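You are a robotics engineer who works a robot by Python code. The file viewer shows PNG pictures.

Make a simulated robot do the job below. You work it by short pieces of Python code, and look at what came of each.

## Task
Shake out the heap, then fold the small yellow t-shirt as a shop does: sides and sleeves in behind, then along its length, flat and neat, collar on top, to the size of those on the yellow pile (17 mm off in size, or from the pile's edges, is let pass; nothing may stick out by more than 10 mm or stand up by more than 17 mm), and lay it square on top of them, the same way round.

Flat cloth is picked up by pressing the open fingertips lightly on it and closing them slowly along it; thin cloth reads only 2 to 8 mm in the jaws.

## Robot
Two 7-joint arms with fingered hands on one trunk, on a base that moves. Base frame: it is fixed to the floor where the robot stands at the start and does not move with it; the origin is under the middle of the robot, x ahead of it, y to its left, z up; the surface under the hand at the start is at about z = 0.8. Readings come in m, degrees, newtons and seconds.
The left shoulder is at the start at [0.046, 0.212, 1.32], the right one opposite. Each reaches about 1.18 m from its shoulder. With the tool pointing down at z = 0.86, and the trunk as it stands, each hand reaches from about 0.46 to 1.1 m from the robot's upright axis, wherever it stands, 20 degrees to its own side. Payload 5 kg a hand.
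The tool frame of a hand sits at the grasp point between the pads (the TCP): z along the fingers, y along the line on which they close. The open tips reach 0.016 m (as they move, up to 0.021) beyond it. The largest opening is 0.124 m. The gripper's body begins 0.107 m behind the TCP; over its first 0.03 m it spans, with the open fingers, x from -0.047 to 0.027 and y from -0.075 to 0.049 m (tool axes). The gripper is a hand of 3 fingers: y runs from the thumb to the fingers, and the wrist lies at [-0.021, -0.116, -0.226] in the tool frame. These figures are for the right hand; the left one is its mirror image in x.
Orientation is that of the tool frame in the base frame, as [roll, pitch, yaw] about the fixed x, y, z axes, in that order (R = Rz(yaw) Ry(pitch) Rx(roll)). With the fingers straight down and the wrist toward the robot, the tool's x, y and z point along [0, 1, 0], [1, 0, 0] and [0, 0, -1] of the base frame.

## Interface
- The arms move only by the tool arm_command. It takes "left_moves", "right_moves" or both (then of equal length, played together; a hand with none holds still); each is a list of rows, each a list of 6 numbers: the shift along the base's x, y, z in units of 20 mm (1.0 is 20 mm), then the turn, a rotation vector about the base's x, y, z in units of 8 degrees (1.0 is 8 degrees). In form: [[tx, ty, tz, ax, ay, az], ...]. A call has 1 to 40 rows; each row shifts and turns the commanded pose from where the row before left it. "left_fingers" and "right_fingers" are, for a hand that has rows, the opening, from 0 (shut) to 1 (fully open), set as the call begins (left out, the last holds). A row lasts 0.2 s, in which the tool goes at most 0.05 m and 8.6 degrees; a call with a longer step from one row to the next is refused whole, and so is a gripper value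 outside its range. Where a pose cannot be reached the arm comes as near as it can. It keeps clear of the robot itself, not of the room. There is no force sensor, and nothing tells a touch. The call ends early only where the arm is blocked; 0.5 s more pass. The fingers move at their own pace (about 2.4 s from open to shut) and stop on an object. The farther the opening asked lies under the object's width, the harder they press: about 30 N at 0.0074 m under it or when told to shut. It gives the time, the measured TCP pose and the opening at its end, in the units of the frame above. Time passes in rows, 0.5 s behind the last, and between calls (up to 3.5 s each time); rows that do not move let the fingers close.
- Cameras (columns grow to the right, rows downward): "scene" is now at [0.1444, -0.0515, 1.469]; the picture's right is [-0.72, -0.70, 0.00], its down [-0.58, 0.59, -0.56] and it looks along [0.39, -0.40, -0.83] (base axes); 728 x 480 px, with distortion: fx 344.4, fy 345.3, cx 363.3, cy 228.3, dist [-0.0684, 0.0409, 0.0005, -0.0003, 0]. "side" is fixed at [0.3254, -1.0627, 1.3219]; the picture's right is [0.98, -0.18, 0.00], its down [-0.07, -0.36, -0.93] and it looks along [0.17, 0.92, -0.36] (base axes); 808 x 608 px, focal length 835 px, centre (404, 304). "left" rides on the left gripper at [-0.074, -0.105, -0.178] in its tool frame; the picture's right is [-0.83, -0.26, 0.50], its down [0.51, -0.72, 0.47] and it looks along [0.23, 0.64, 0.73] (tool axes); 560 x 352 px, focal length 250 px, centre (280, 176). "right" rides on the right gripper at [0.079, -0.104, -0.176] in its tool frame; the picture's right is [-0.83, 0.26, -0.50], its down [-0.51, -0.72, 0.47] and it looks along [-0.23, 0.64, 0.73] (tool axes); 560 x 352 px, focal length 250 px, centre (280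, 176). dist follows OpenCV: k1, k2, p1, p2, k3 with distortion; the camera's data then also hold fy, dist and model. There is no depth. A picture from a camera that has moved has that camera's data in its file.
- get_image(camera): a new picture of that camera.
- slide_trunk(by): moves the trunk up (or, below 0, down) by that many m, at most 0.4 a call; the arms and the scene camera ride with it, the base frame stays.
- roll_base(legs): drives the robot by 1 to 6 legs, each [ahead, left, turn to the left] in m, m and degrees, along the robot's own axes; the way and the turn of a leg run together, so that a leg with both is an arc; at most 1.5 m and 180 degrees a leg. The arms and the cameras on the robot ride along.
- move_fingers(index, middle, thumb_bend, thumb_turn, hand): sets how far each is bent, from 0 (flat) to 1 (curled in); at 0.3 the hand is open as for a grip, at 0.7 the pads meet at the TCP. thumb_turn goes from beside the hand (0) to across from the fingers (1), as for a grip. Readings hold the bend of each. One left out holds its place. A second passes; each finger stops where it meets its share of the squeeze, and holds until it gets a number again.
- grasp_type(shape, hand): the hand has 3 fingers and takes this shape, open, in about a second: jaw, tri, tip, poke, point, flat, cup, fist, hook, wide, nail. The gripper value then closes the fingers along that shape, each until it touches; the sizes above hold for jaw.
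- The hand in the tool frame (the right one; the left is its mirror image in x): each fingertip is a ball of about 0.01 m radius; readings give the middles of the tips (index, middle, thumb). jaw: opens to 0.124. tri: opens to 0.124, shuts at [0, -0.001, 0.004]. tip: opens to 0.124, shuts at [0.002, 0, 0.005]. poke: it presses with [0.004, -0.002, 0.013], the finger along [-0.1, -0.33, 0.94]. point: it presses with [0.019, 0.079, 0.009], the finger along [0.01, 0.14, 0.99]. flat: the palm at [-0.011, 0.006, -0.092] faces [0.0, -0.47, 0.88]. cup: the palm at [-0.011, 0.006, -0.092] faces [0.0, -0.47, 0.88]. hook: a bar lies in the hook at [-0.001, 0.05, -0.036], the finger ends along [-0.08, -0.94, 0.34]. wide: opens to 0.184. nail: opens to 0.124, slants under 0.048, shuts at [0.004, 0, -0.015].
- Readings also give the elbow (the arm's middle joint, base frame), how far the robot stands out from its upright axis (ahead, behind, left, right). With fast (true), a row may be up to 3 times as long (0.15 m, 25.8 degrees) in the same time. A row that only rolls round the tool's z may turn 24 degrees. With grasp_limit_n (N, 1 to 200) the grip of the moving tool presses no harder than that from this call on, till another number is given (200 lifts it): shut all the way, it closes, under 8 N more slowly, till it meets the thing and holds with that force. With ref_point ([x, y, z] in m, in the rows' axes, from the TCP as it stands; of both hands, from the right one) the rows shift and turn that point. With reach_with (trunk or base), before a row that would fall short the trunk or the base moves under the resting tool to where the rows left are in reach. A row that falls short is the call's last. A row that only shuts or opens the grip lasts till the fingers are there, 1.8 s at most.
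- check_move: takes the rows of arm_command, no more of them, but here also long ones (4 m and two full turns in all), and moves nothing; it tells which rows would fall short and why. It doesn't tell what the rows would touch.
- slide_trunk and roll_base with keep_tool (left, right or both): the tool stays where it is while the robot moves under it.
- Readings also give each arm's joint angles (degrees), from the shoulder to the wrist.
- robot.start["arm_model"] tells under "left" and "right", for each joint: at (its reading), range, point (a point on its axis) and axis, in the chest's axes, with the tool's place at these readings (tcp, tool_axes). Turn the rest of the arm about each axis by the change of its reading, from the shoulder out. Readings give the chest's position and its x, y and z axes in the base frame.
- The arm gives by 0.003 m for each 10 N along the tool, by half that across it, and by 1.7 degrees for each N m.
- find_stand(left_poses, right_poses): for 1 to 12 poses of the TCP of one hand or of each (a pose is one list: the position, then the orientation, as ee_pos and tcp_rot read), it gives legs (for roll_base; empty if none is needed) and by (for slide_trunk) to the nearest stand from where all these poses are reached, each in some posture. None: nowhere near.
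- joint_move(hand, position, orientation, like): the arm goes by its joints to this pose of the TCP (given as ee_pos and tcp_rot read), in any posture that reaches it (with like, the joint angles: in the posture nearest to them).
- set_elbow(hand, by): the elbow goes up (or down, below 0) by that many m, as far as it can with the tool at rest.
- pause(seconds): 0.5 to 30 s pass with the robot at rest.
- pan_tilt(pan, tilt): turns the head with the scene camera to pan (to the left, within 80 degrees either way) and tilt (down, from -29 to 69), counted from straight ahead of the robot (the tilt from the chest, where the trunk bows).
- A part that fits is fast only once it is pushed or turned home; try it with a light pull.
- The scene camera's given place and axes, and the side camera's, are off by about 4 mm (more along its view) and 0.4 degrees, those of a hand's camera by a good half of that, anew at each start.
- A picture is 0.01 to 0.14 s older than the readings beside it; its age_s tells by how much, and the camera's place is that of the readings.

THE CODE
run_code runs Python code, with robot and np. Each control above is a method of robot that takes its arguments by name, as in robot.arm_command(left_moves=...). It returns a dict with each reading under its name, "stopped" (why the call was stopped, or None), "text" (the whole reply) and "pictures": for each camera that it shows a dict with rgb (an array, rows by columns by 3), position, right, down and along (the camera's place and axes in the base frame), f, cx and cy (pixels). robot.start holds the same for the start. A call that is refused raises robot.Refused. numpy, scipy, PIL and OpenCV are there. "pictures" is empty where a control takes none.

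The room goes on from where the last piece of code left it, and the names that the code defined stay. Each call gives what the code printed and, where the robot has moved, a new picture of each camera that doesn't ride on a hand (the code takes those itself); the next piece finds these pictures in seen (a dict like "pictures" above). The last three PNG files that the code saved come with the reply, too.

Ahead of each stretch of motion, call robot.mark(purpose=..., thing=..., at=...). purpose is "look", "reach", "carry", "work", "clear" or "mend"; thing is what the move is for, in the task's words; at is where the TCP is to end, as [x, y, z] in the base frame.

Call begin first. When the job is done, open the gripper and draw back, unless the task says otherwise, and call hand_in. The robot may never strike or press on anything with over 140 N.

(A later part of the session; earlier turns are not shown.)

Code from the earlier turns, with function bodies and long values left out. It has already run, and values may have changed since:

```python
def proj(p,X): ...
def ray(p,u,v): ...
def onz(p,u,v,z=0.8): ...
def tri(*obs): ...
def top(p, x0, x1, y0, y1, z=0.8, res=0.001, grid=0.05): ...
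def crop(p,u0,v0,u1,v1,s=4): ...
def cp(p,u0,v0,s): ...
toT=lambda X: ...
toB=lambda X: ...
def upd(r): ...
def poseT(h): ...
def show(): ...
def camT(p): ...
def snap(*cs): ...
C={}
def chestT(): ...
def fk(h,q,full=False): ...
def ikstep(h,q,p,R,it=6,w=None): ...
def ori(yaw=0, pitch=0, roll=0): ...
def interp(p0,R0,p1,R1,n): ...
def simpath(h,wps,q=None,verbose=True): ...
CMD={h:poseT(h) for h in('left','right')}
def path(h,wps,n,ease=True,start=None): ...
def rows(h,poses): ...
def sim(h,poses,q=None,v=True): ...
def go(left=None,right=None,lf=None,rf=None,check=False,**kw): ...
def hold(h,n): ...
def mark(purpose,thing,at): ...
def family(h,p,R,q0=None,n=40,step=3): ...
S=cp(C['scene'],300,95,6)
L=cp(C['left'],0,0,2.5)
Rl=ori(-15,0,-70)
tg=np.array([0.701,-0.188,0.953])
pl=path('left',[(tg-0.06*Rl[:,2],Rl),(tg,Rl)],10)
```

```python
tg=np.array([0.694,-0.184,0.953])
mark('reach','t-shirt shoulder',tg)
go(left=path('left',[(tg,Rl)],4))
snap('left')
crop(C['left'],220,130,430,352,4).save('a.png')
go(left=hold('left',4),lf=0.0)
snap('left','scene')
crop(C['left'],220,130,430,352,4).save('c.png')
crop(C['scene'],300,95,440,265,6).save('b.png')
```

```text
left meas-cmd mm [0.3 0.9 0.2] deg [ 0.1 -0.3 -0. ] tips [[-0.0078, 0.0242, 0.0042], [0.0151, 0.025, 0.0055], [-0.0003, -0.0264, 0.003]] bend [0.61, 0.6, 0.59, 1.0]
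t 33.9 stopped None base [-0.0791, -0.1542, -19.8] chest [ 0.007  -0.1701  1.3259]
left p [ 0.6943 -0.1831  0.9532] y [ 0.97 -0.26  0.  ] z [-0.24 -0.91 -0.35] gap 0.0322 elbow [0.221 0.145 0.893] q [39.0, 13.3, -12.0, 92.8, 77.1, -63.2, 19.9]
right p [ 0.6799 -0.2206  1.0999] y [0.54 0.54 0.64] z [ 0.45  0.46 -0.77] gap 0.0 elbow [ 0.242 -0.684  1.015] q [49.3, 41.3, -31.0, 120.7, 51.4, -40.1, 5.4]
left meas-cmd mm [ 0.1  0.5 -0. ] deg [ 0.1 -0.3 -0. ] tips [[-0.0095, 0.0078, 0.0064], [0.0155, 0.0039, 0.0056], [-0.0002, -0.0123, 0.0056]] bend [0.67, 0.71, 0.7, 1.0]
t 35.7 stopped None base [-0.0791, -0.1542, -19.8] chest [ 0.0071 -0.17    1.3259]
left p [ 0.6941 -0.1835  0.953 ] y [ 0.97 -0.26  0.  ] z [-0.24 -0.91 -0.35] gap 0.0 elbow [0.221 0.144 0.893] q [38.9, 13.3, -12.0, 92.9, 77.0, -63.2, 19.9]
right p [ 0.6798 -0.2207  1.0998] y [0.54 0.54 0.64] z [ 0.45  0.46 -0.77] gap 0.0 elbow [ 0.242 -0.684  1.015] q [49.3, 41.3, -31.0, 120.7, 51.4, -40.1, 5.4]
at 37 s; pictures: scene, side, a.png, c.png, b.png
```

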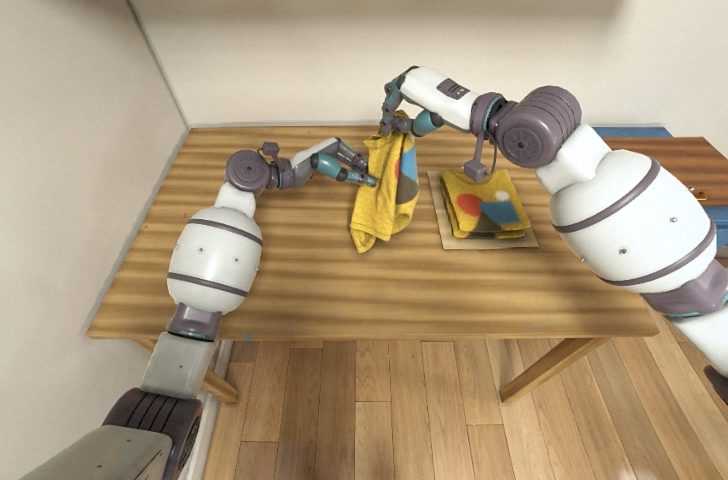

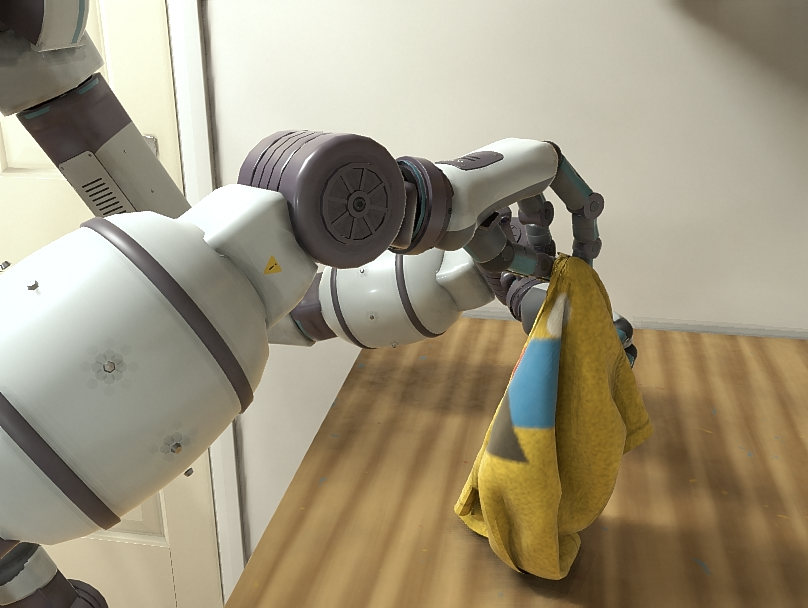

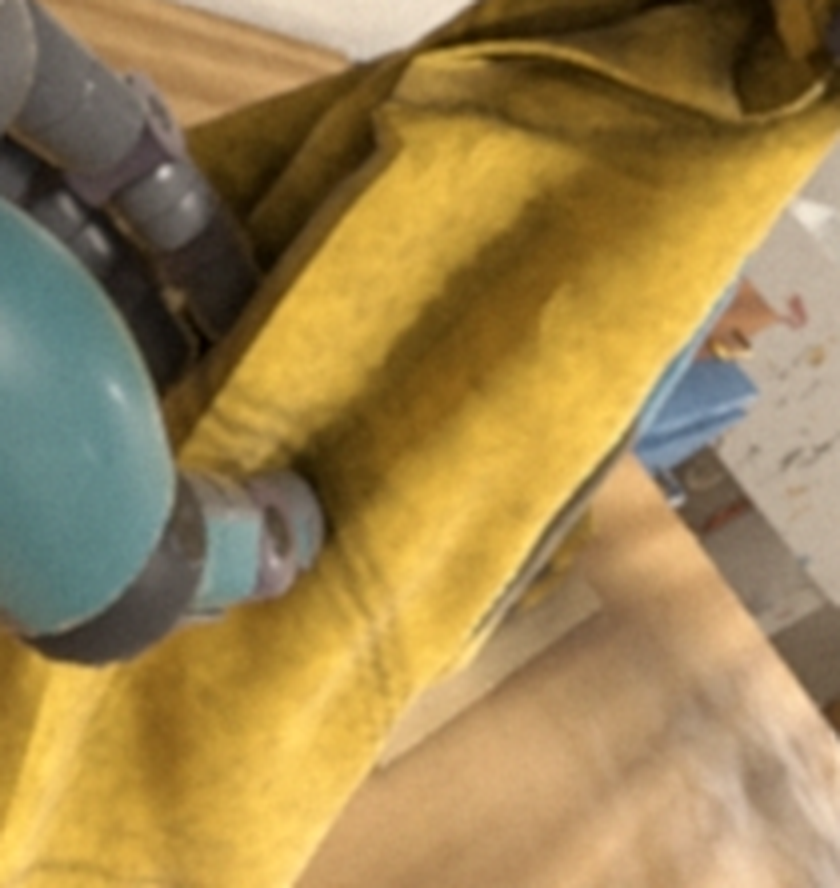

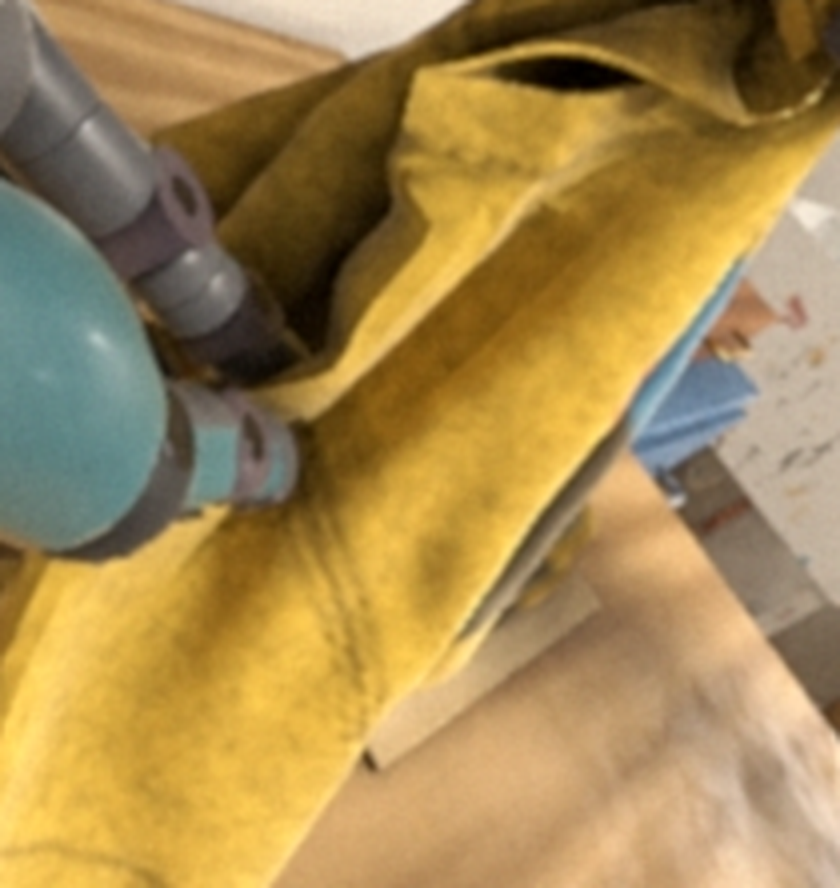

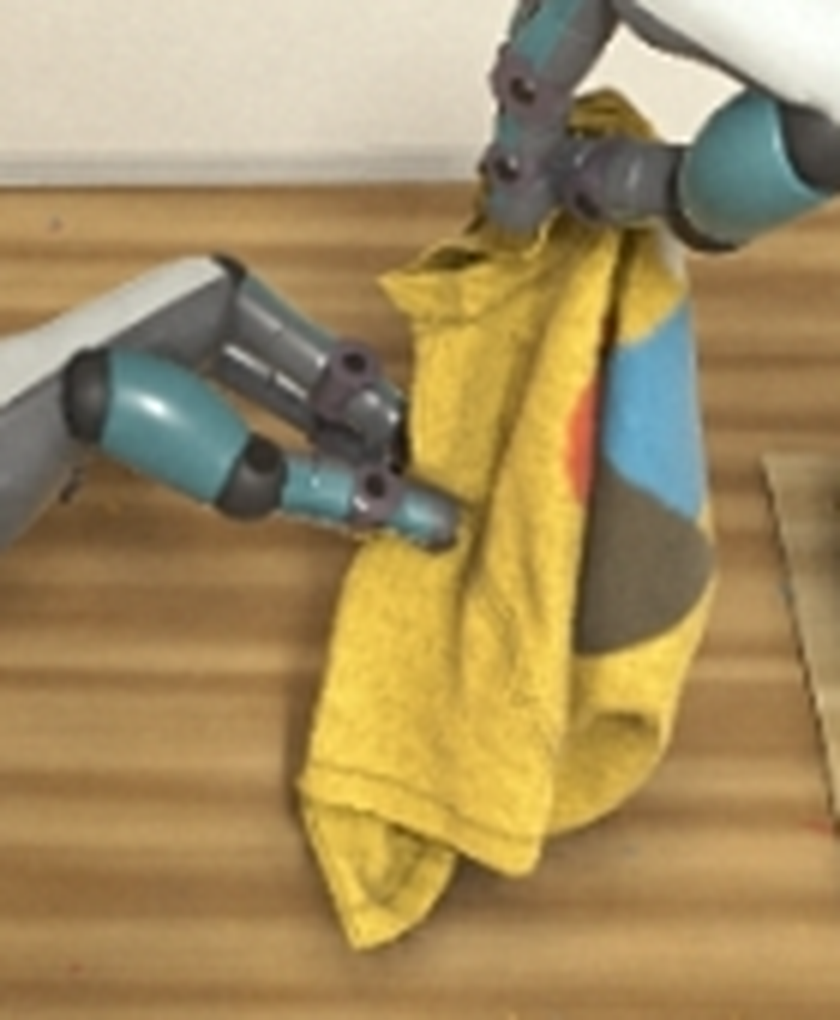

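```python
def spheres(h,p,R):
    s=1 if h=='right' else -1
    L=[(0,0,0,.025),(0,.03,-.05,.028),(0,.03,-.09,.03),(0,-.04,-.06,.022),(0,-.02,-.12,.04),(-.01,-.06,-.16,.045),(-.021,-.116,-.226,.065),(.079,-.104,-.176,.025),(.05,-.09,-.17,.015)]
    return np.array([np.array(p)+R@np.array([a*s,b,c]) for a,b,c,r in L]),np.array([l[3] for l in L])
def clear(pl,pr):
    m=9
    for a,b in zip(pl,pr):
        A,ra=spheres('left',*a);B,rb=spheres('right',*b)
        m=min(m,(np.linalg.norm(A[:,None]-B[None],axis=2)-ra[:,None]-rb[None]).min())
    print('hand clearance %.3f'%m,'TCP dist',np.round([np.linalg.norm(a[0]-b[0]) for a,b in zip(pl,pr)],3))
pl=path('left',[([0.69,-0.10,1.07],ori(-15,10,-55)),([0.68,-0.065,1.25],ori(-15,45,-30))],14)
pr=path('right',[([0.68,-0.21,1.14],ori(42,42)),([0.68,-0.205,1.21],ori(35,50))],14)
clear(pl,pr); go(left=pl,right=pr,check=True)
mark('work','t-shirt',[0.68,-0.065,1.25])
go(left=pl,right=pr)
snap()
crop(C['scene'],220,0,500,300,3).save('b.png')
```

```text
hand clearance 0.081 TCP dist [0.149 0.145 0.142 0.139 0.137 0.135 0.132 0.131 0.132 0.134 0.137 0.14  0.143 0.146]
sim left err 0.000 elbow [0.261 0.247 0.955] maxY 0.247 minZ 0.896 q [ 47.  26.  -5. 125.  53. -58.  17.] q6min -68
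  max step 0.028 m 6.7 deg
sim right err 0.000 elbow [ 0.268 -0.622  0.982] maxY -0.622 minZ 0.982 q [ 50.  32. -24. 128.  32. -49.  19.] q6min -49
  max step 0.010 m 1.5 deg
every row is in reach
left fingertips at the last pose, as now bent (base frame): [[0.617, -0.303, 1.254], [0.635, -0.286, 1.242], [0.616, -0.291, 1.241]]
right fingertips at the last pose, as now bent (base frame): [[0.566, -0.414, 1.207], [0.588, -0.436, 1.215], [0.57, -0.429, 1.21]]
left meas-cmd mm [ 1.2 -0.3 -0.5] deg [ 0.1  0.1 -0. ] tips [[-0.0088, 0.0074, 0.0058], [0.0179, 0.0012, 0.0038], [0.001, -0.0079, 0.0038]] bend [0.68, 0.72, 0.7, 1.0]
right meas-cmd mm [ 0.1  0.1 -0.5] deg [ 0.2 -0.1  0.1] tips [[0.0104, -0.0028, 0.0024], [-0.0175, 0.0128, 0.0062], [-0.0031, 0.0005, -0.0007]] bend [0.73, 0.67, 0.73, 1.0]
t 44.9 stopped None base [-0.0791, -0.1542, -19.8] chest [ 0.0068 -0.1701  1.3264]
left p [ 0.6812 -0.0653  1.2495] y [ 0.68 -0.18  0.71] z [ 0.46 -0.64 -0.61] gap 0.0 elbow [0.261 0.247 0.956] q [46.8, 25.8, -5.5, 124.9, 53.3, -57.9, 16.8]
right p [ 0.6801 -0.2049  1.2095] y [0.52 0.37 0.77] z [ 0.63  0.44 -0.64] gap 0.0 elbow [ 0.266 -0.622  0.982] q [49.6, 31.9, -24.1, 128.1, 31.8, -48.4, 18.8]
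at 47 s; pictures: scene, side, b.png
```

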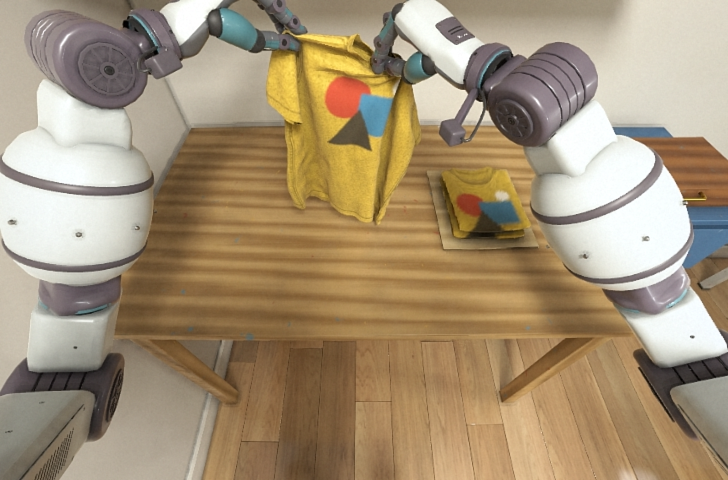

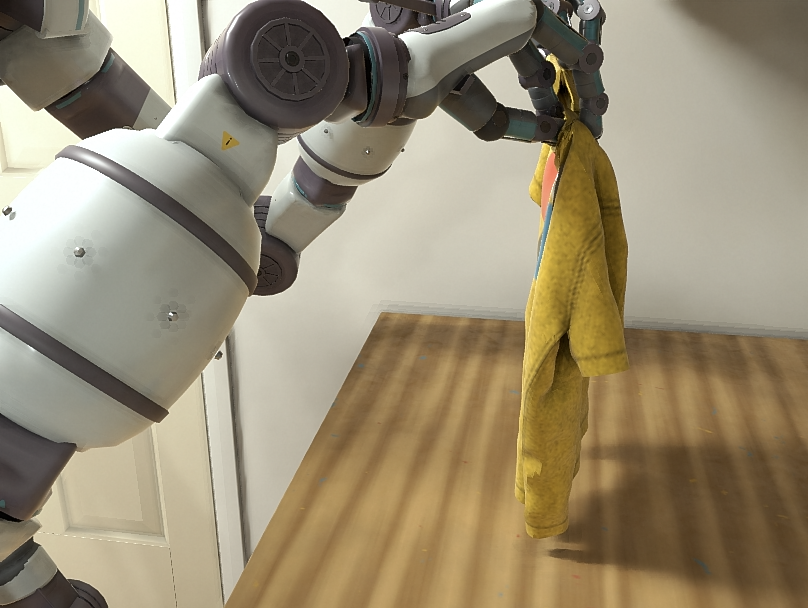

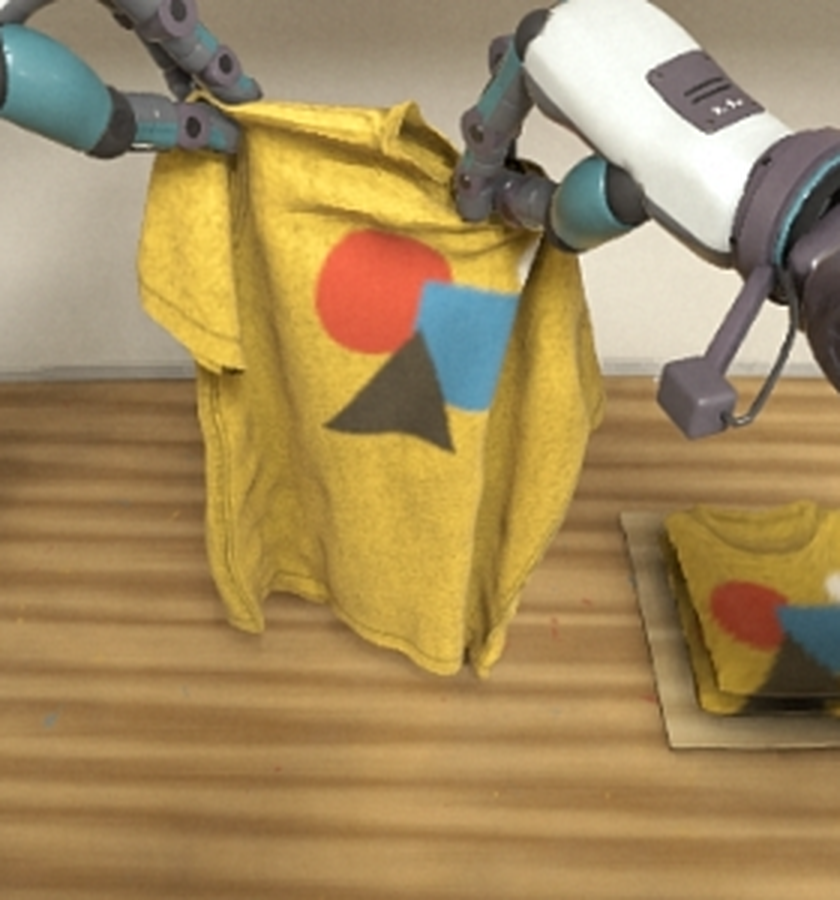

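```python
mark('reach','t-shirt other shoulder',[0.68,-0.2,1.0])
p,R=CMD['right']
go(right=path('right',[(p+[0,0.012,-0.03],R)],3),rf=0.35)
p,R=CMD['right']
go(right=path('right',[(p+[-0.02,-0.035,0.035],ori(30,40,10))],4))
snap('scene')
crop(C['scene'],220,0,500,300,3).save('b.png')
```

```text
right meas-cmd mm [-0.3 -0.7 -0.4] deg [ 0.  -0.2  0. ] tips [[0.0079, 0.0343, 0.0054], [-0.0157, 0.0331, 0.0049], [0.0019, -0.0386, 0.0034]] bend [0.54, 0.55, 0.57, 1.0]
t 47.7 stopped None base [-0.0791, -0.1542, -19.8] chest [ 0.0069 -0.17    1.3264]
left p [ 0.681  -0.0644  1.2499] y [ 0.68 -0.18  0.71] z [ 0.46 -0.64 -0.61] gap 0.0 elbow [0.261 0.247 0.956] q [46.8, 25.8, -5.4, 124.8, 53.5, -57.9, 16.7]
right p [ 0.6797 -0.1937  1.1796] y [0.52 0.37 0.77] z [ 0.63  0.44 -0.64] gap 0.0468 elbow [ 0.252 -0.612  0.965] q [46.7, 30.6, -25.2, 127.5, 28.8, -46.0, 18.1]
right meas-cmd mm [-0.2 -0.6 -0.8] deg [ 0.3 -0.1 -0. ] tips [[0.0079, 0.0309, 0.005], [-0.0145, 0.0317, 0.0052], [-0.0003, -0.0328, 0.0039]] bend [0.56, 0.56, 0.56, 1.0]
t 49.3 stopped None base [-0.0791, -0.1542, -19.8] chest [ 0.0068 -0.1703  1.3263]
left p [ 0.6809 -0.0651  1.2492] y [ 0.68 -0.18  0.71] z [ 0.46 -0.64 -0.61] gap 0.0 elbow [0.261 0.247 0.955] q [46.7, 25.8, -5.4, 124.8, 53.5, -57.9, 16.7]
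right p [ 0.6598 -0.2286  1.2142] y [0.66 0.38 0.65] z [ 0.46  0.47 -0.75] gap 0.0437 elbow [ 0.278 -0.652  1.015] q [53.5, 36.1, -22.1, 128.4, 44.9, -57.7, 23.1]
at 50 s; pictures: scene, side, b.png
```

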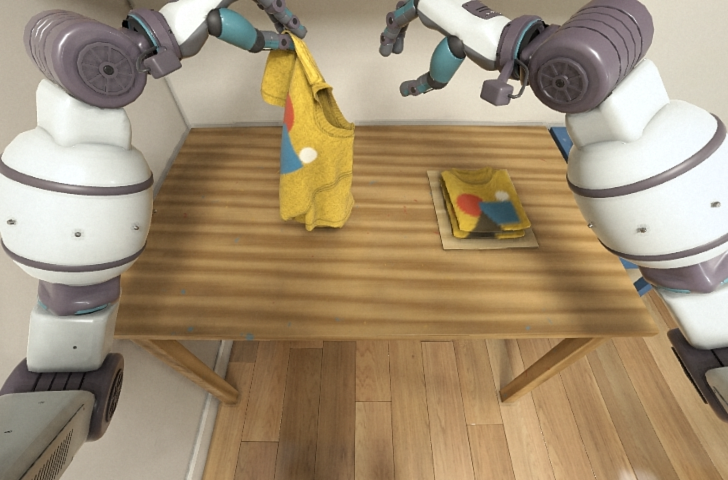

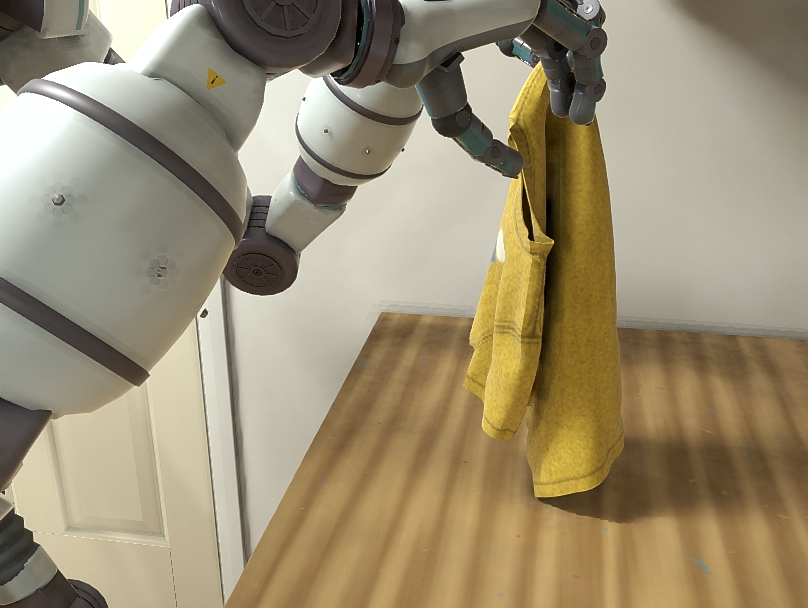

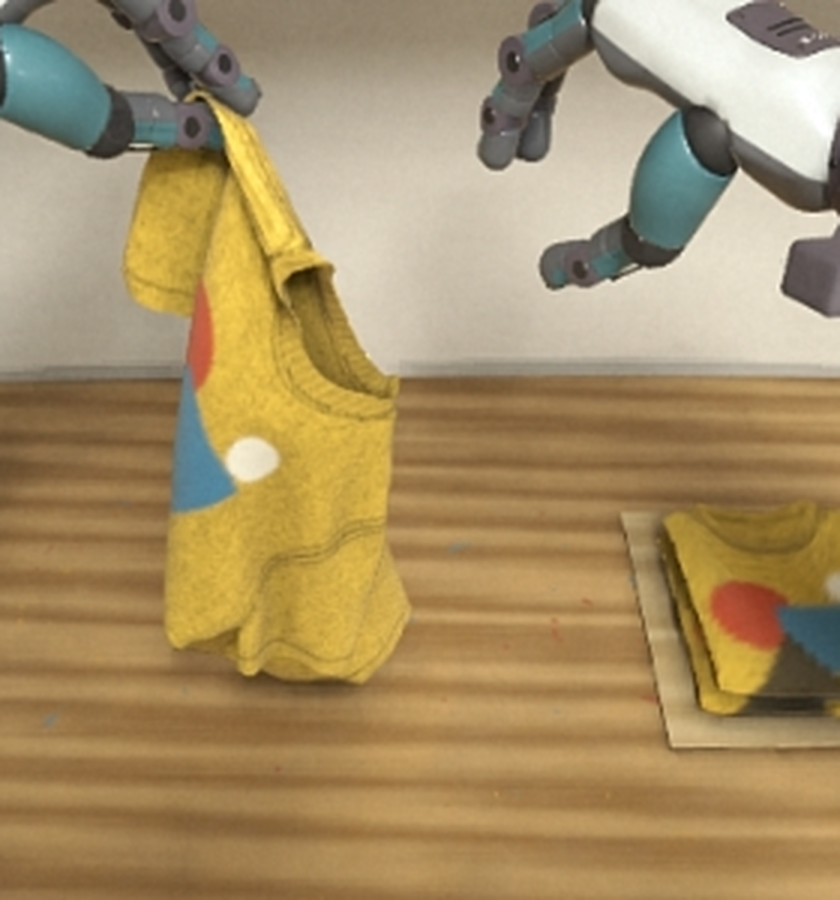

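```python
snap('scene','side')
crop(C['scene'],270,70,390,240,6).save('a.png')
crop(C['side'],450,180,640,510,3).save('b.png')
```

```text
at 54 s; pictures: a.png, b.png
```

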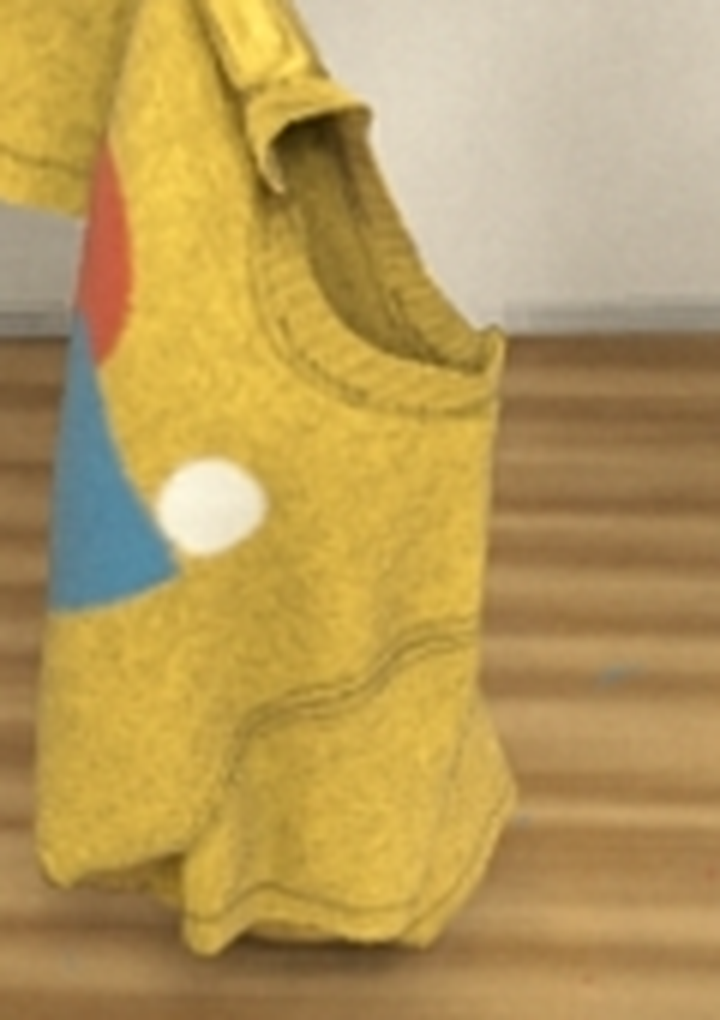

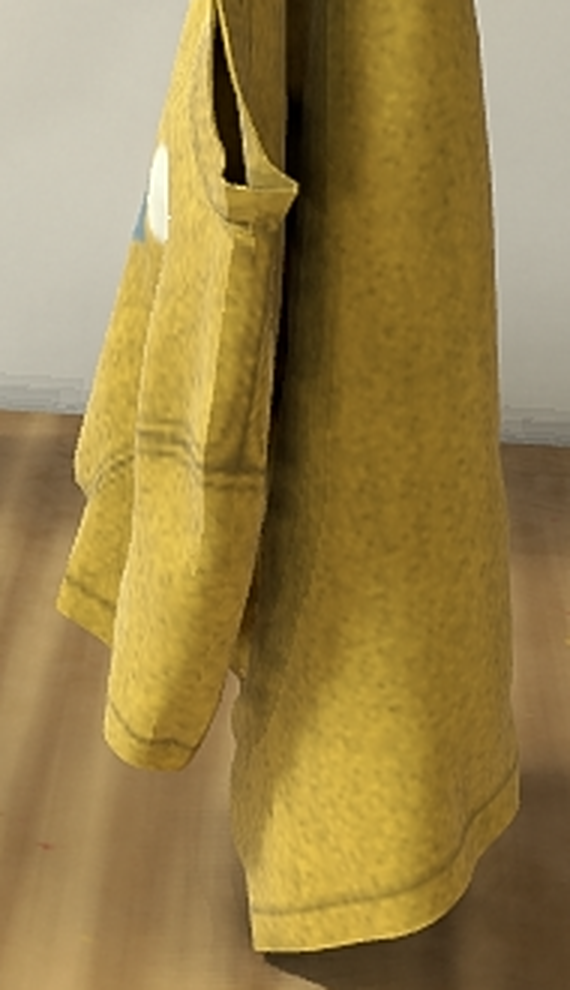

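```python
S=cp(C['scene'],270,70,6); D=cp(C['side'],450,180,3)
X1,e=tri(S(476,632),D(230,475)); print('seam top',X1,e)
print('collar tip',*tri(S(500,330),D(295,185)))
print('neck',*tri(S(495,400),D(245,228)))
print('cuff top',*tri(S(405,935),D(160,770)))
print('seam bulge',*tri(S(400,650),D(140,440)))
print('cuff low',*tri(S(205,952),D(57,610)))
print('white',*tri(S(212,505),D(160,195)))
Rr=ori(0,0,75)
pr=path('right',[([0.645,-0.26,1.10],ori(10,10,55)),(X1+[0,0.015,0]-0.05*Rr[:,2],Rr)],12)
clear(hold('left',12),pr); go(right=pr,check=True)
```

```text
seam top [ 0.6602 -0.141   0.9964] [array([-0.1, -0.4]), array([-0.6,  0.6])]
collar tip [ 0.6764 -0.152   1.1005] [array([0.3, 1.2]), array([ 1.6, -2.1])]
neck [ 0.6623 -0.1505  1.0856] [array([0.3, 1.2]), array([ 1.6, -2. ])]
cuff top [ 0.6392 -0.1092  0.8648] [array([-0.7, -1.6]), array([-2.8,  2.4])]
seam bulge [ 0.6345 -0.1196  1.0035] [array([1.1, 3. ]), array([ 4.3, -4.6])]
cuff low [ 0.5999 -0.0439  0.8963] [array([0.3, 0.7]), array([ 1.1, -1. ])]
white [ 0.6328 -0.066   1.0691] [array([0.5, 1.5]), array([ 1.8, -2.3])]
hand clearance 0.127 TCP dist [0.177 0.188 0.199 0.21  0.221 0.232 0.245 0.255 0.257 0.258 0.261 0.265]
sim right err 0.000 elbow [ 0.159 -0.551  0.891] maxY -0.551 minZ 0.891 q [ 31.  22. -16. 110.  67. -46.  44.] q6min -58
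  max step 0.032 m 8.1 deg
every row is in reach
right fingertips at the last pose, as now bent (base frame): [[0.593, -0.392, 1.015], [0.592, -0.398, 0.993], [0.532, -0.373, 1.008]]
at 54 s; pictures: scene, side
```

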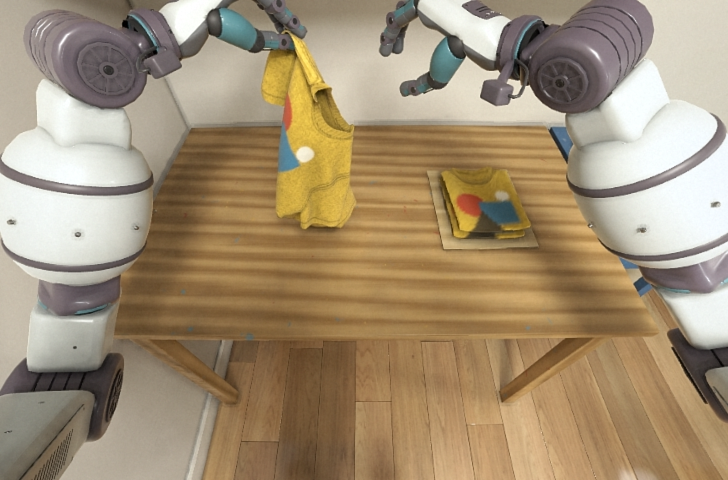

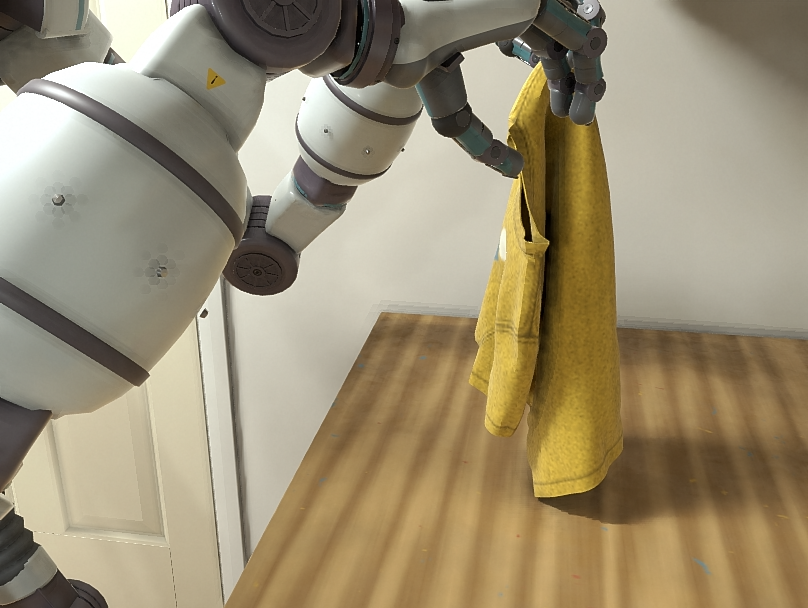

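```python
tg=np.array([0.656,-0.126,0.998])
mark('reach','t-shirt other shoulder',tg)
pr=path('right',[([0.645,-0.26,1.10],ori(10,10,55)),(tg-0.045*Rr[:,2],Rr)],13)
go(right=pr,rf=0.4)
snap('right','scene')
crop(C['right'],130,130,400,352,4).save('a.png')
crop(C['scene'],270,70,420,240,6).save('b.png')
```

```text
right meas-cmd mm [-0.5  0.1 -0.5] deg [0.  0.1 0.1] tips [[0.0079, 0.0335, 0.0044], [-0.0154, 0.0355, 0.0048], [0.0003, -0.0344, 0.0042]] bend [0.54, 0.54, 0.55, 1.0]
t 57.2 stopped None base [-0.0791, -0.1542, -19.8] chest [ 0.007  -0.1699  1.3264]
left p [ 0.681  -0.0647  1.2497] y [ 0.68 -0.18  0.71] z [ 0.46 -0.64 -0.61] gap 0.0 elbow [0.261 0.247 0.956] q [46.8, 25.8, -5.4, 124.8, 53.5, -57.9, 16.7]
right p [ 0.6555 -0.1694  1.0091] y [ 1.  0. -0.] z [-0.    0.97 -0.26] gap 0.0484 elbow [ 0.157 -0.552  0.891] q [31.2, 22.2, -16.7, 110.8, 66.1, -45.3, 45.3]
at 58 s; pictures: scene, side, a.png, b.png
```

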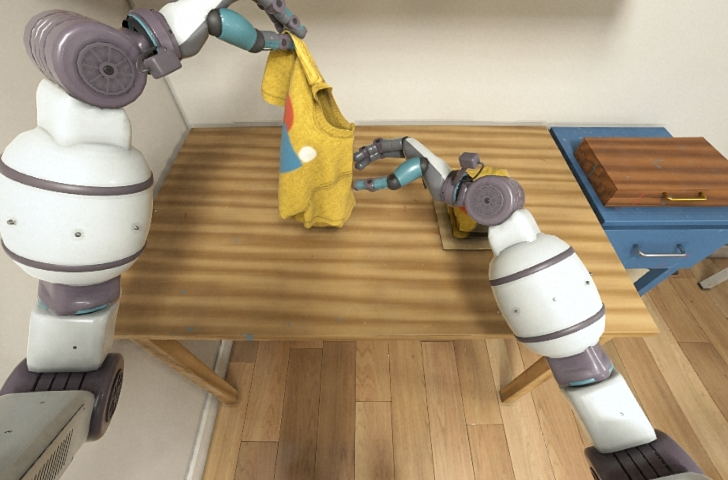

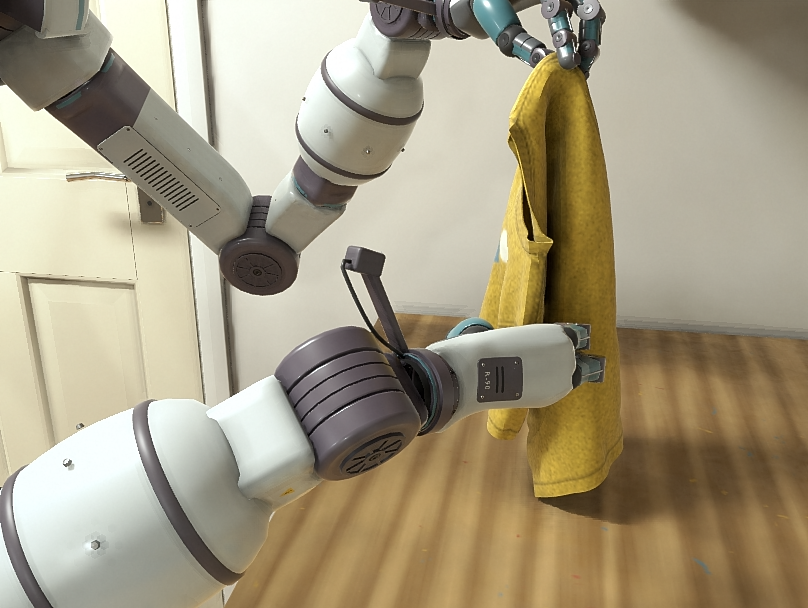

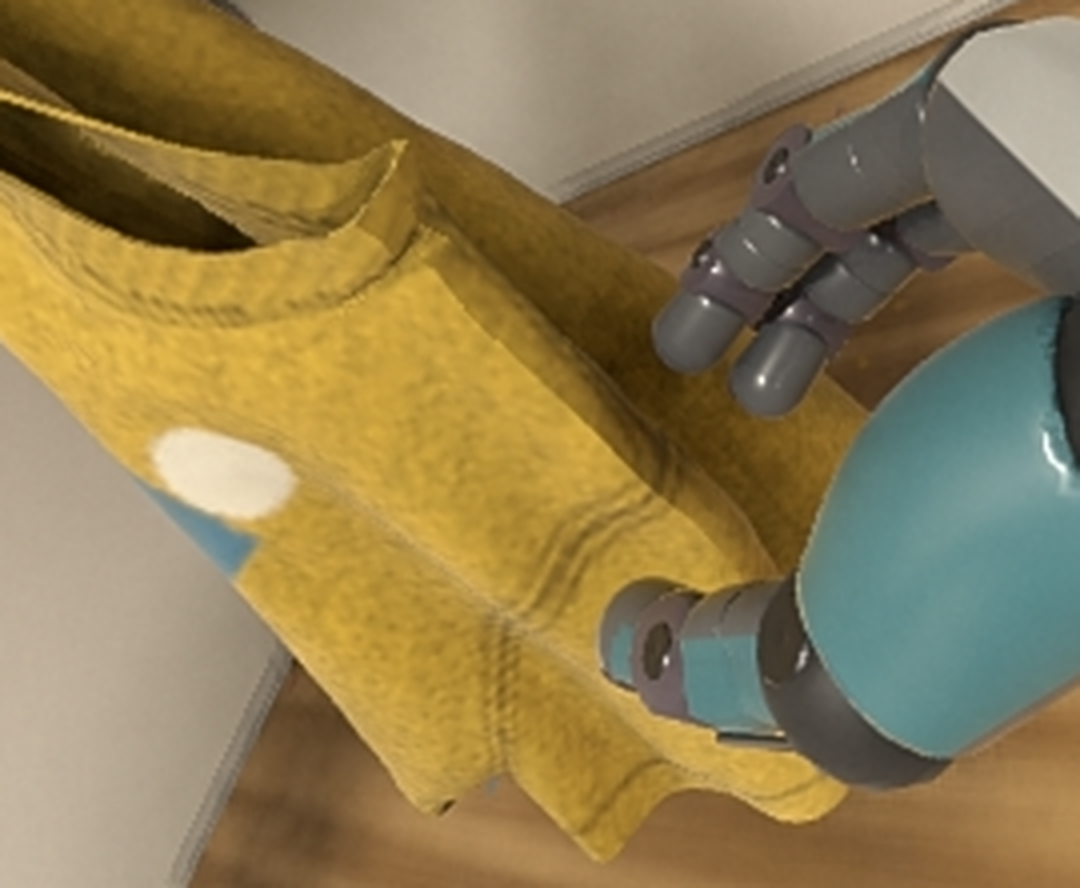

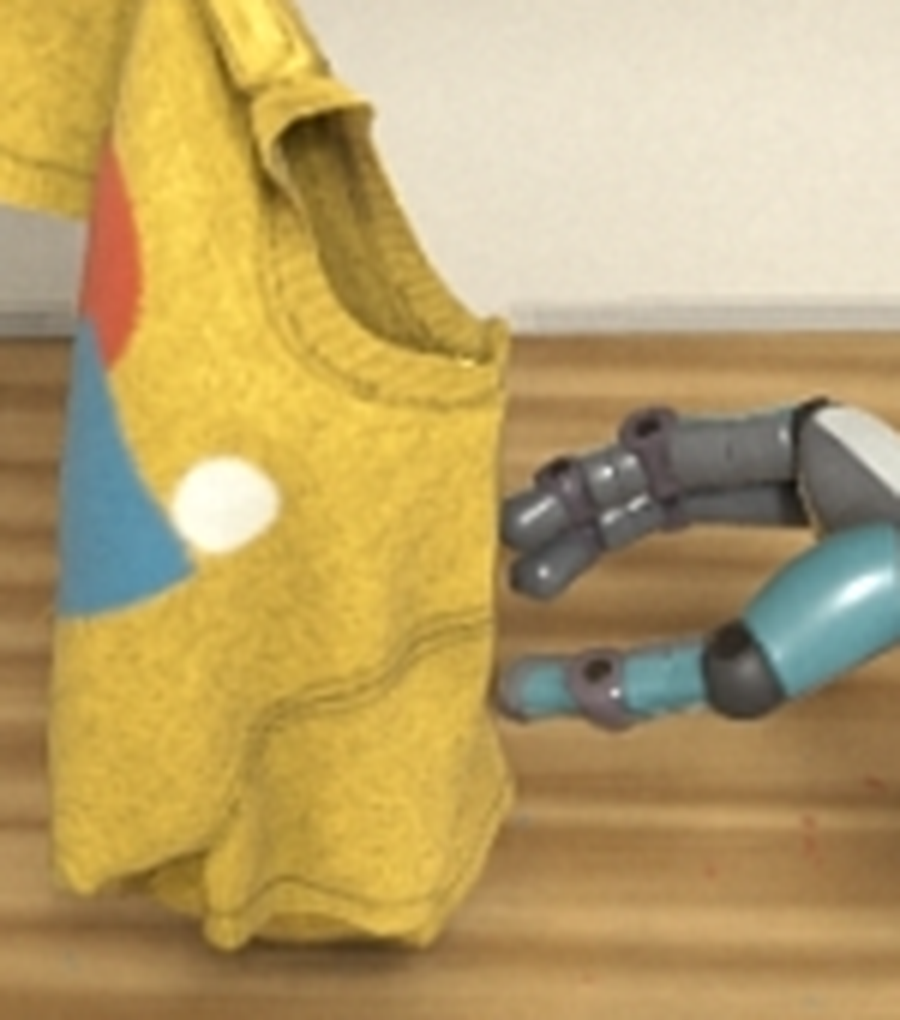

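```python
tg=np.array([0.655,-0.127,0.997])
go(right=path('right',[(tg,Rr)],4))
go(right=hold('right',5),rf=0.0)
snap('right'); crop(C['right'],130,130,400,352,3).save('a.png')
pl=path('left',[([0.68,0.055,1.23],ori(0,35,-15))],16)
pr=path('right',[([0.665,-0.19,1.09],ori(0,10,55)),([0.68,-0.20,1.23],ori(0,35,15))],16)
clear(pl,pr); go(left=pl,right=pr,check=True)
```

```text
right meas-cmd mm [-0.3  0.3 -0.8] deg [-0.1  0.1 -0. ] tips [[0.0079, 0.0335, 0.0044], [-0.0154, 0.0355, 0.0048], [0.0003, -0.0344, 0.0042]] bend [0.54, 0.54, 0.55, 1.0]
t 59.0 stopped None base [-0.0791, -0.1541, -19.8] chest [ 0.0069 -0.1701  1.3263]
left p [ 0.6809 -0.0649  1.2496] y [ 0.68 -0.19  0.71] z [ 0.46 -0.64 -0.61] gap 0.0 elbow [0.261 0.247 0.956] q [46.7, 25.8, -5.4, 124.8, 53.5, -57.9, 16.7]
right p [ 0.6547 -0.1267  0.9962] y [ 1. -0. -0.] z [-0.    0.97 -0.26] gap 0.0484 elbow [ 0.16  -0.523  0.882] q [31.4, 18.6, -19.5, 109.9, 60.8, -44.2, 46.7]
right meas-cmd mm [-0.5  0.2 -0.8] deg [-0.1  0.1 -0. ] tips [[0.0074, 0.0084, 0.0058], [-0.0142, 0.0094, 0.005], [-0.0003, -0.0121, 0.0038]] bend [0.69, 0.7, 0.7, 1.0]
t 61.2 stopped None base [-0.0791, -0.1542, -19.8] chest [ 0.0068 -0.1701  1.3263]
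left p [ 0.6809 -0.0649  1.2495] y [ 0.68 -0.19  0.71] z [ 0.46 -0.64 -0.61] gap 0.0 elbow [0.261 0.247 0.956] q [46.7, 25.8, -5.4, 124.8, 53.5, -57.9, 16.7]
right p [ 0.6545 -0.1268  0.9962] y [ 1. -0. -0.] z [-0.    0.97 -0.26] gap 0.0 elbow [ 0.16  -0.523  0.882] q [31.4, 18.6, -19.5, 110.0, 60.8, -44.2, 46.7]
hand clearance 0.143 TCP dist [0.255 0.247 0.24  0.235 0.232 0.228 0.224 0.222 0.222 0.225 0.229 0.234 0.24  0.245 0.251 0.255]
sim left err 0.000 elbow [0.254 0.291 0.98 ] maxY 0.291 minZ 0.956 q [ 48.  32.  -4. 131.  31. -78.  30.] q6min -78
  max step 0.009 m 2.3 deg
sim right err 0.000 elbow [ 0.352 -0.573  1.025] maxY -0.531 minZ 0.886 q [ 63.  26. -34. 131.  12. -85.  51.] q6min -85
  max step 0.021 m 5.7 deg
every row is in reach
left fingertips at the last pose, as now bent (base frame): [[0.663, -0.191, 1.231], [0.671, -0.165, 1.224], [0.655, -0.177, 1.222]]
right fingertips at the last pose, as now bent (base frame): [[0.581, -0.41, 1.23], [0.571, -0.434, 1.224], [0.566, -0.415, 1.219]]
at 63 s; pictures: scene, side, a.png
```

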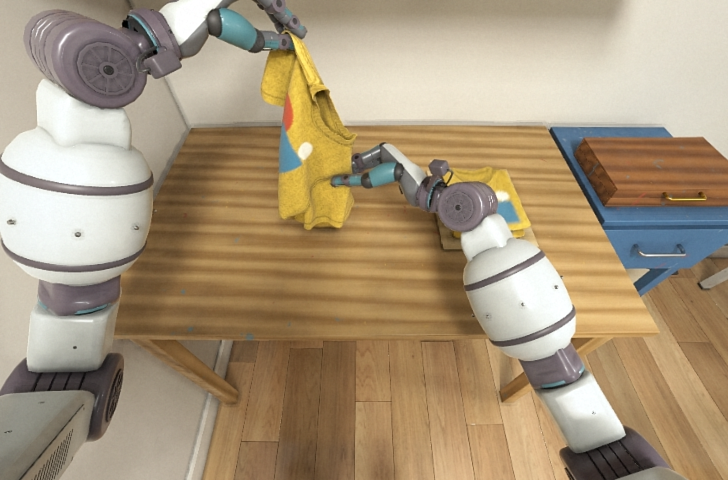

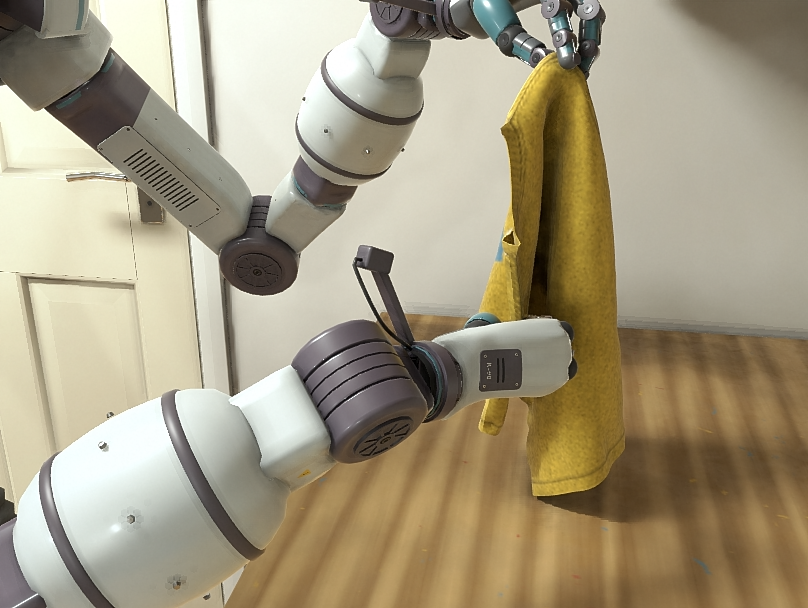

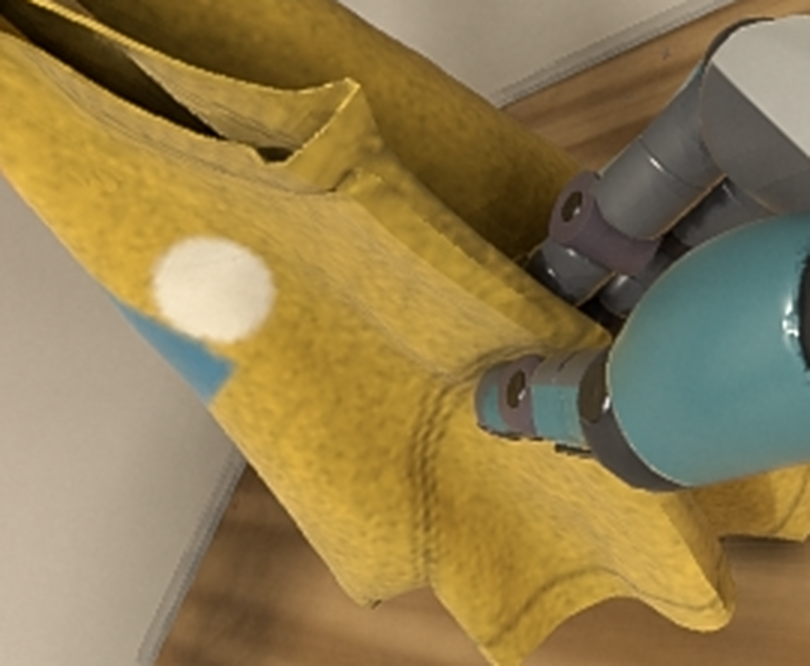

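```python
YC=-0.08
def two(wps,n,half,roll=15,**k):
    pl=path('left',[([x,YC+half,z],ori(0,p,-roll)) for x,z,p in wps],n,**k)
    pr=path('right',[([x,YC-half,z],ori(0,p,roll)) for x,z,p in wps],n,**k)
    return pl,pr
F=family('left',*CMD['left'],n=14)
for i,q,e,er in F[::3]:
    print(i,e.round(3))
    if i>=0:
        simpath('left',[([0.68,0.05,1.22],ori(0,55,-15)),([0.89,0.05,1.19],ori(0,70,-15)),([0.75,0.05,0.98],ori(0,45,-15)),([0.50,0.05,0.83],ori(0,15,-5))],q=q)
simpath('right',[([0.68,-0.21,1.22],ori(0,55,15)),([0.89,-0.21,1.19],ori(0,70,15)),([0.75,-0.21,0.98],ori(0,45,15)),([0.50,-0.21,0.83],ori(0,15,5))])
```

```text
-14 [0.244 0.388 1.07 ]
-11 [0.246 0.365 1.043]
-8 [0.249 0.338 1.016]
-5 [0.253 0.307 0.991]
-2 [0.257 0.272 0.968]
1 [0.262 0.233 0.949]
left [0.68 0.05 1.22] err 0.000 elbow [0.179 0.212 0.898] maxY 0.236 minZ 0.898 q [ 34.  21.   3. 134.  23. -53.  16.]
left [0.89 0.05 1.19] err 0.000 elbow [0.27  0.197 0.938] maxY 0.209 minZ 0.899 q [ 47.  20.  -8.  99.  26. -16.   5.]
left [0.75 0.05 0.98] err 0.000 elbow [0.116 0.195 0.875] maxY 0.196 minZ 0.875 q [ 26.  19.  -3. 113.  23. -34.   9.]
left [0.5  0.05 0.83] err 0.000 elbow [-0.08   0.174  0.871] maxY 0.194 minZ 0.862 q [  1.  16.  -1. 133.   9. -62.  14.]
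4 [0.268 0.193 0.935]
left [0.68 0.05 1.22] err 0.000 elbow [0.185 0.175 0.887] maxY 0.196 minZ 0.887 q [ 34.  16.   5. 134.  25. -56.  10.]
left [0.89 0.05 1.19] err 0.000 elbow [0.271 0.18  0.932] maxY 0.180 minZ 0.888 q [ 46.  17.  -6.  99.  31. -17.  -3.]
left [0.75 0.05 0.98] err 0.000 elbow [0.116 0.165 0.865] maxY 0.179 minZ 0.865 q [ 25.  15.  -0. 113.  26. -36.   3.]
left [0.5  0.05 0.83] err 0.000 elbow [-0.083  0.133  0.862] maxY 0.163 minZ 0.852 q [  1.  11.   2. 133.  10. -63.   8.]
7 [0.274 0.15  0.924]
left [0.68 0.05 1.22] err 0.000 elbow [0.192 0.136 0.88 ] maxY 0.154 minZ 0.880 q [ 35.  11.   8. 134.  26. -58.   4.]
left [0.89 0.05 1.19] err 0.000 elbow [0.272 0.16  0.926] maxY 0.160 minZ 0.881 q [ 46.  15.  -3.  99.  36. -19. -11.]
left [0.75 0.05 0.98] err 0.000 elbow [0.118 0.131 0.858] maxY 0.157 minZ 0.858 q [ 26.  11.   3. 113.  29. -38.  -4.]
left [0.5  0.05 0.83] err 0.000 elbow [-0.083  0.09   0.855] maxY 0.129 minZ 0.845 q [  1.   6.   4. 133.  11. -64.   2.]
10 [0.281 0.107 0.919]
left [0.68 0.05 1.22] err 0.000 elbow [0.2   0.096 0.876] maxY 0.110 minZ 0.876 q [ 36.   6.  10. 134.  27. -60.  -2.]
left [0.89 0.05 1.19] err 0.000 elbow [0.274 0.135 0.92 ] maxY 0.135 minZ 0.877 q [ 46.  11.   0.  99.  41. -21. -19.]
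left [0.75 0.05 0.98] err 0.000 elbow [0.122 0.095 0.853] maxY 0.131 minZ 0.853 q [ 26.   6.   7. 113.  31. -41. -11.]
left [0.5  0.05 0.83] err 0.000 elbow [-0.079  0.046  0.852] maxY 0.092 minZ 0.841 q [  2.   0.   7. 133.  12. -65.  -5.]
13 [0.288 0.063 0.919]
left [0.68 0.05 1.22] err 0.000 elbow [0.208 0.055 0.876] maxY 0.067 minZ 0.876 q [ 37.   1.  13. 134.  28. -63.  -7.]
left [0.89 0.05 1.19] err 0.000 elbow [0.278 0.104 0.916] maxY 0.104 minZ 0.877 q [ 46.   7.   4.  99.  46. -24. -27.]
left [0.75 0.05 0.98] err 0.000 elbow [0.128 0.057 0.851] maxY 0.099 minZ 0.851 q [ 27.   1.  10. 113.  33. -44. -18.]
left [0.5  0.05 0.83] err 0.000 elbow [-0.072  0.002  0.852] maxY 0.053 minZ 0.840 q [  3.  -6.  10. 133.  13. -66. -11.]
right [ 0.68 -0.21  1.22] err 0.000 elbow [ 0.251 -0.521  0.92 ] maxY -0.517 minZ 0.883 q [ 44.  19. -26. 134.  -7. -60.  39.]
right [ 0.89 -0.21  1.19] err 0.000 elbow [ 0.303 -0.457  0.936] maxY -0.457 minZ 0.920 q [ 50.  11. -22.  99. -20. -21.  43.]
right [ 0.75 -0.21  0.98] err 0.000 elbow [ 0.172 -0.51   0.881] maxY -0.461 minZ 0.881 q [ 33.  17. -27. 113. -12. -40.  43.]
right [ 0.5  -0.21  0.83] err 0.000 elbow [ 0.013 -0.518  0.86 ] maxY -0.512 minZ 0.860 q [ 13.  19. -33. 131. -15. -71.  40.]
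at 63 s; pictures: none, as the robot has not moved
```

```python
pl=path('left',[([0.68,YC+0.13,1.22],ori(0,55,-15))],15)
pr=path('right',[([0.665,-0.195,1.09],ori(0,20,55)),([0.68,YC-0.13,1.22],ori(0,55,15))],15)
clear(pl,pr); go(left=pl,right=pr,check=True)
mark('work','t-shirt',[0.68,YC-0.13,1.22])
go(left=pl,right=pr)
snap()
crop(C['scene'],180,0,470,270,4).save('b.png')
```

```text
hand clearance 0.148 TCP dist [0.253 0.245 0.238 0.233 0.229 0.226 0.223 0.224 0.227 0.231 0.237 0.244 0.25  0.255 0.26 ]
sim left err 0.000 elbow [0.177 0.224 0.903] maxY 0.249 minZ 0.903 q [ 34.  22.   2. 134.  22. -53.  18.] q6min -58
  max step 0.010 m 2.5 deg
sim right err 0.000 elbow [ 0.251 -0.522  0.92 ] maxY -0.522 minZ 0.886 q [ 44.  19. -26. 134.  -7. -60.  39.] q6min -61
  max step 0.024 m 6.7 deg
every row is in reach
left fingertips at the last pose, as now bent (base frame): [[0.66, -0.195, 1.223], [0.671, -0.171, 1.216], [0.656, -0.183, 1.211]]
right fingertips at the last pose, as now bent (base frame): [[0.577, -0.419, 1.222], [0.569, -0.444, 1.216], [0.567, -0.426, 1.208]]
left meas-cmd mm [ 0.   0.7 -0.3] deg [-0.2  0.2 -0. ] tips [[-0.0088, 0.0074, 0.0058], [0.0177, 0.0016, 0.0034], [0.001, -0.0079, 0.0038]] bend [0.68, 0.72, 0.7, 1.0]
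right meas-cmd mm [-0.5  0.3 -0.2] deg [-0.   0.  -0.2] tips [[0.0098, 0.0049, 0.0061], [-0.0164, 0.0008, 0.003], [0.0, -0.0102, 0.0048]] bend [0.68, 0.72, 0.7, 1.0]
t 67.1 stopped None base [-0.0791, -0.1541, -19.8] chest [ 0.0068 -0.1697  1.326 ]
left p [0.68   0.0507 1.2197] y [0.58 0.   0.82] z [ 0.79 -0.26 -0.56] gap 0.0 elbow [0.178 0.223 0.902] q [34.1, 22.2, 2.0, 133.6, 22.5, -53.0, 17.6]
right p [ 0.6795 -0.2097  1.2198] y [ 0.57 -0.    0.82] z [ 0.79  0.26 -0.55] gap 0.0 elbow [ 0.25  -0.518  0.918] q [43.8, 18.3, -25.7, 133.6, -7.5, -60.6, 38.2]
at 68 s; pictures: scene, side, b.png
```

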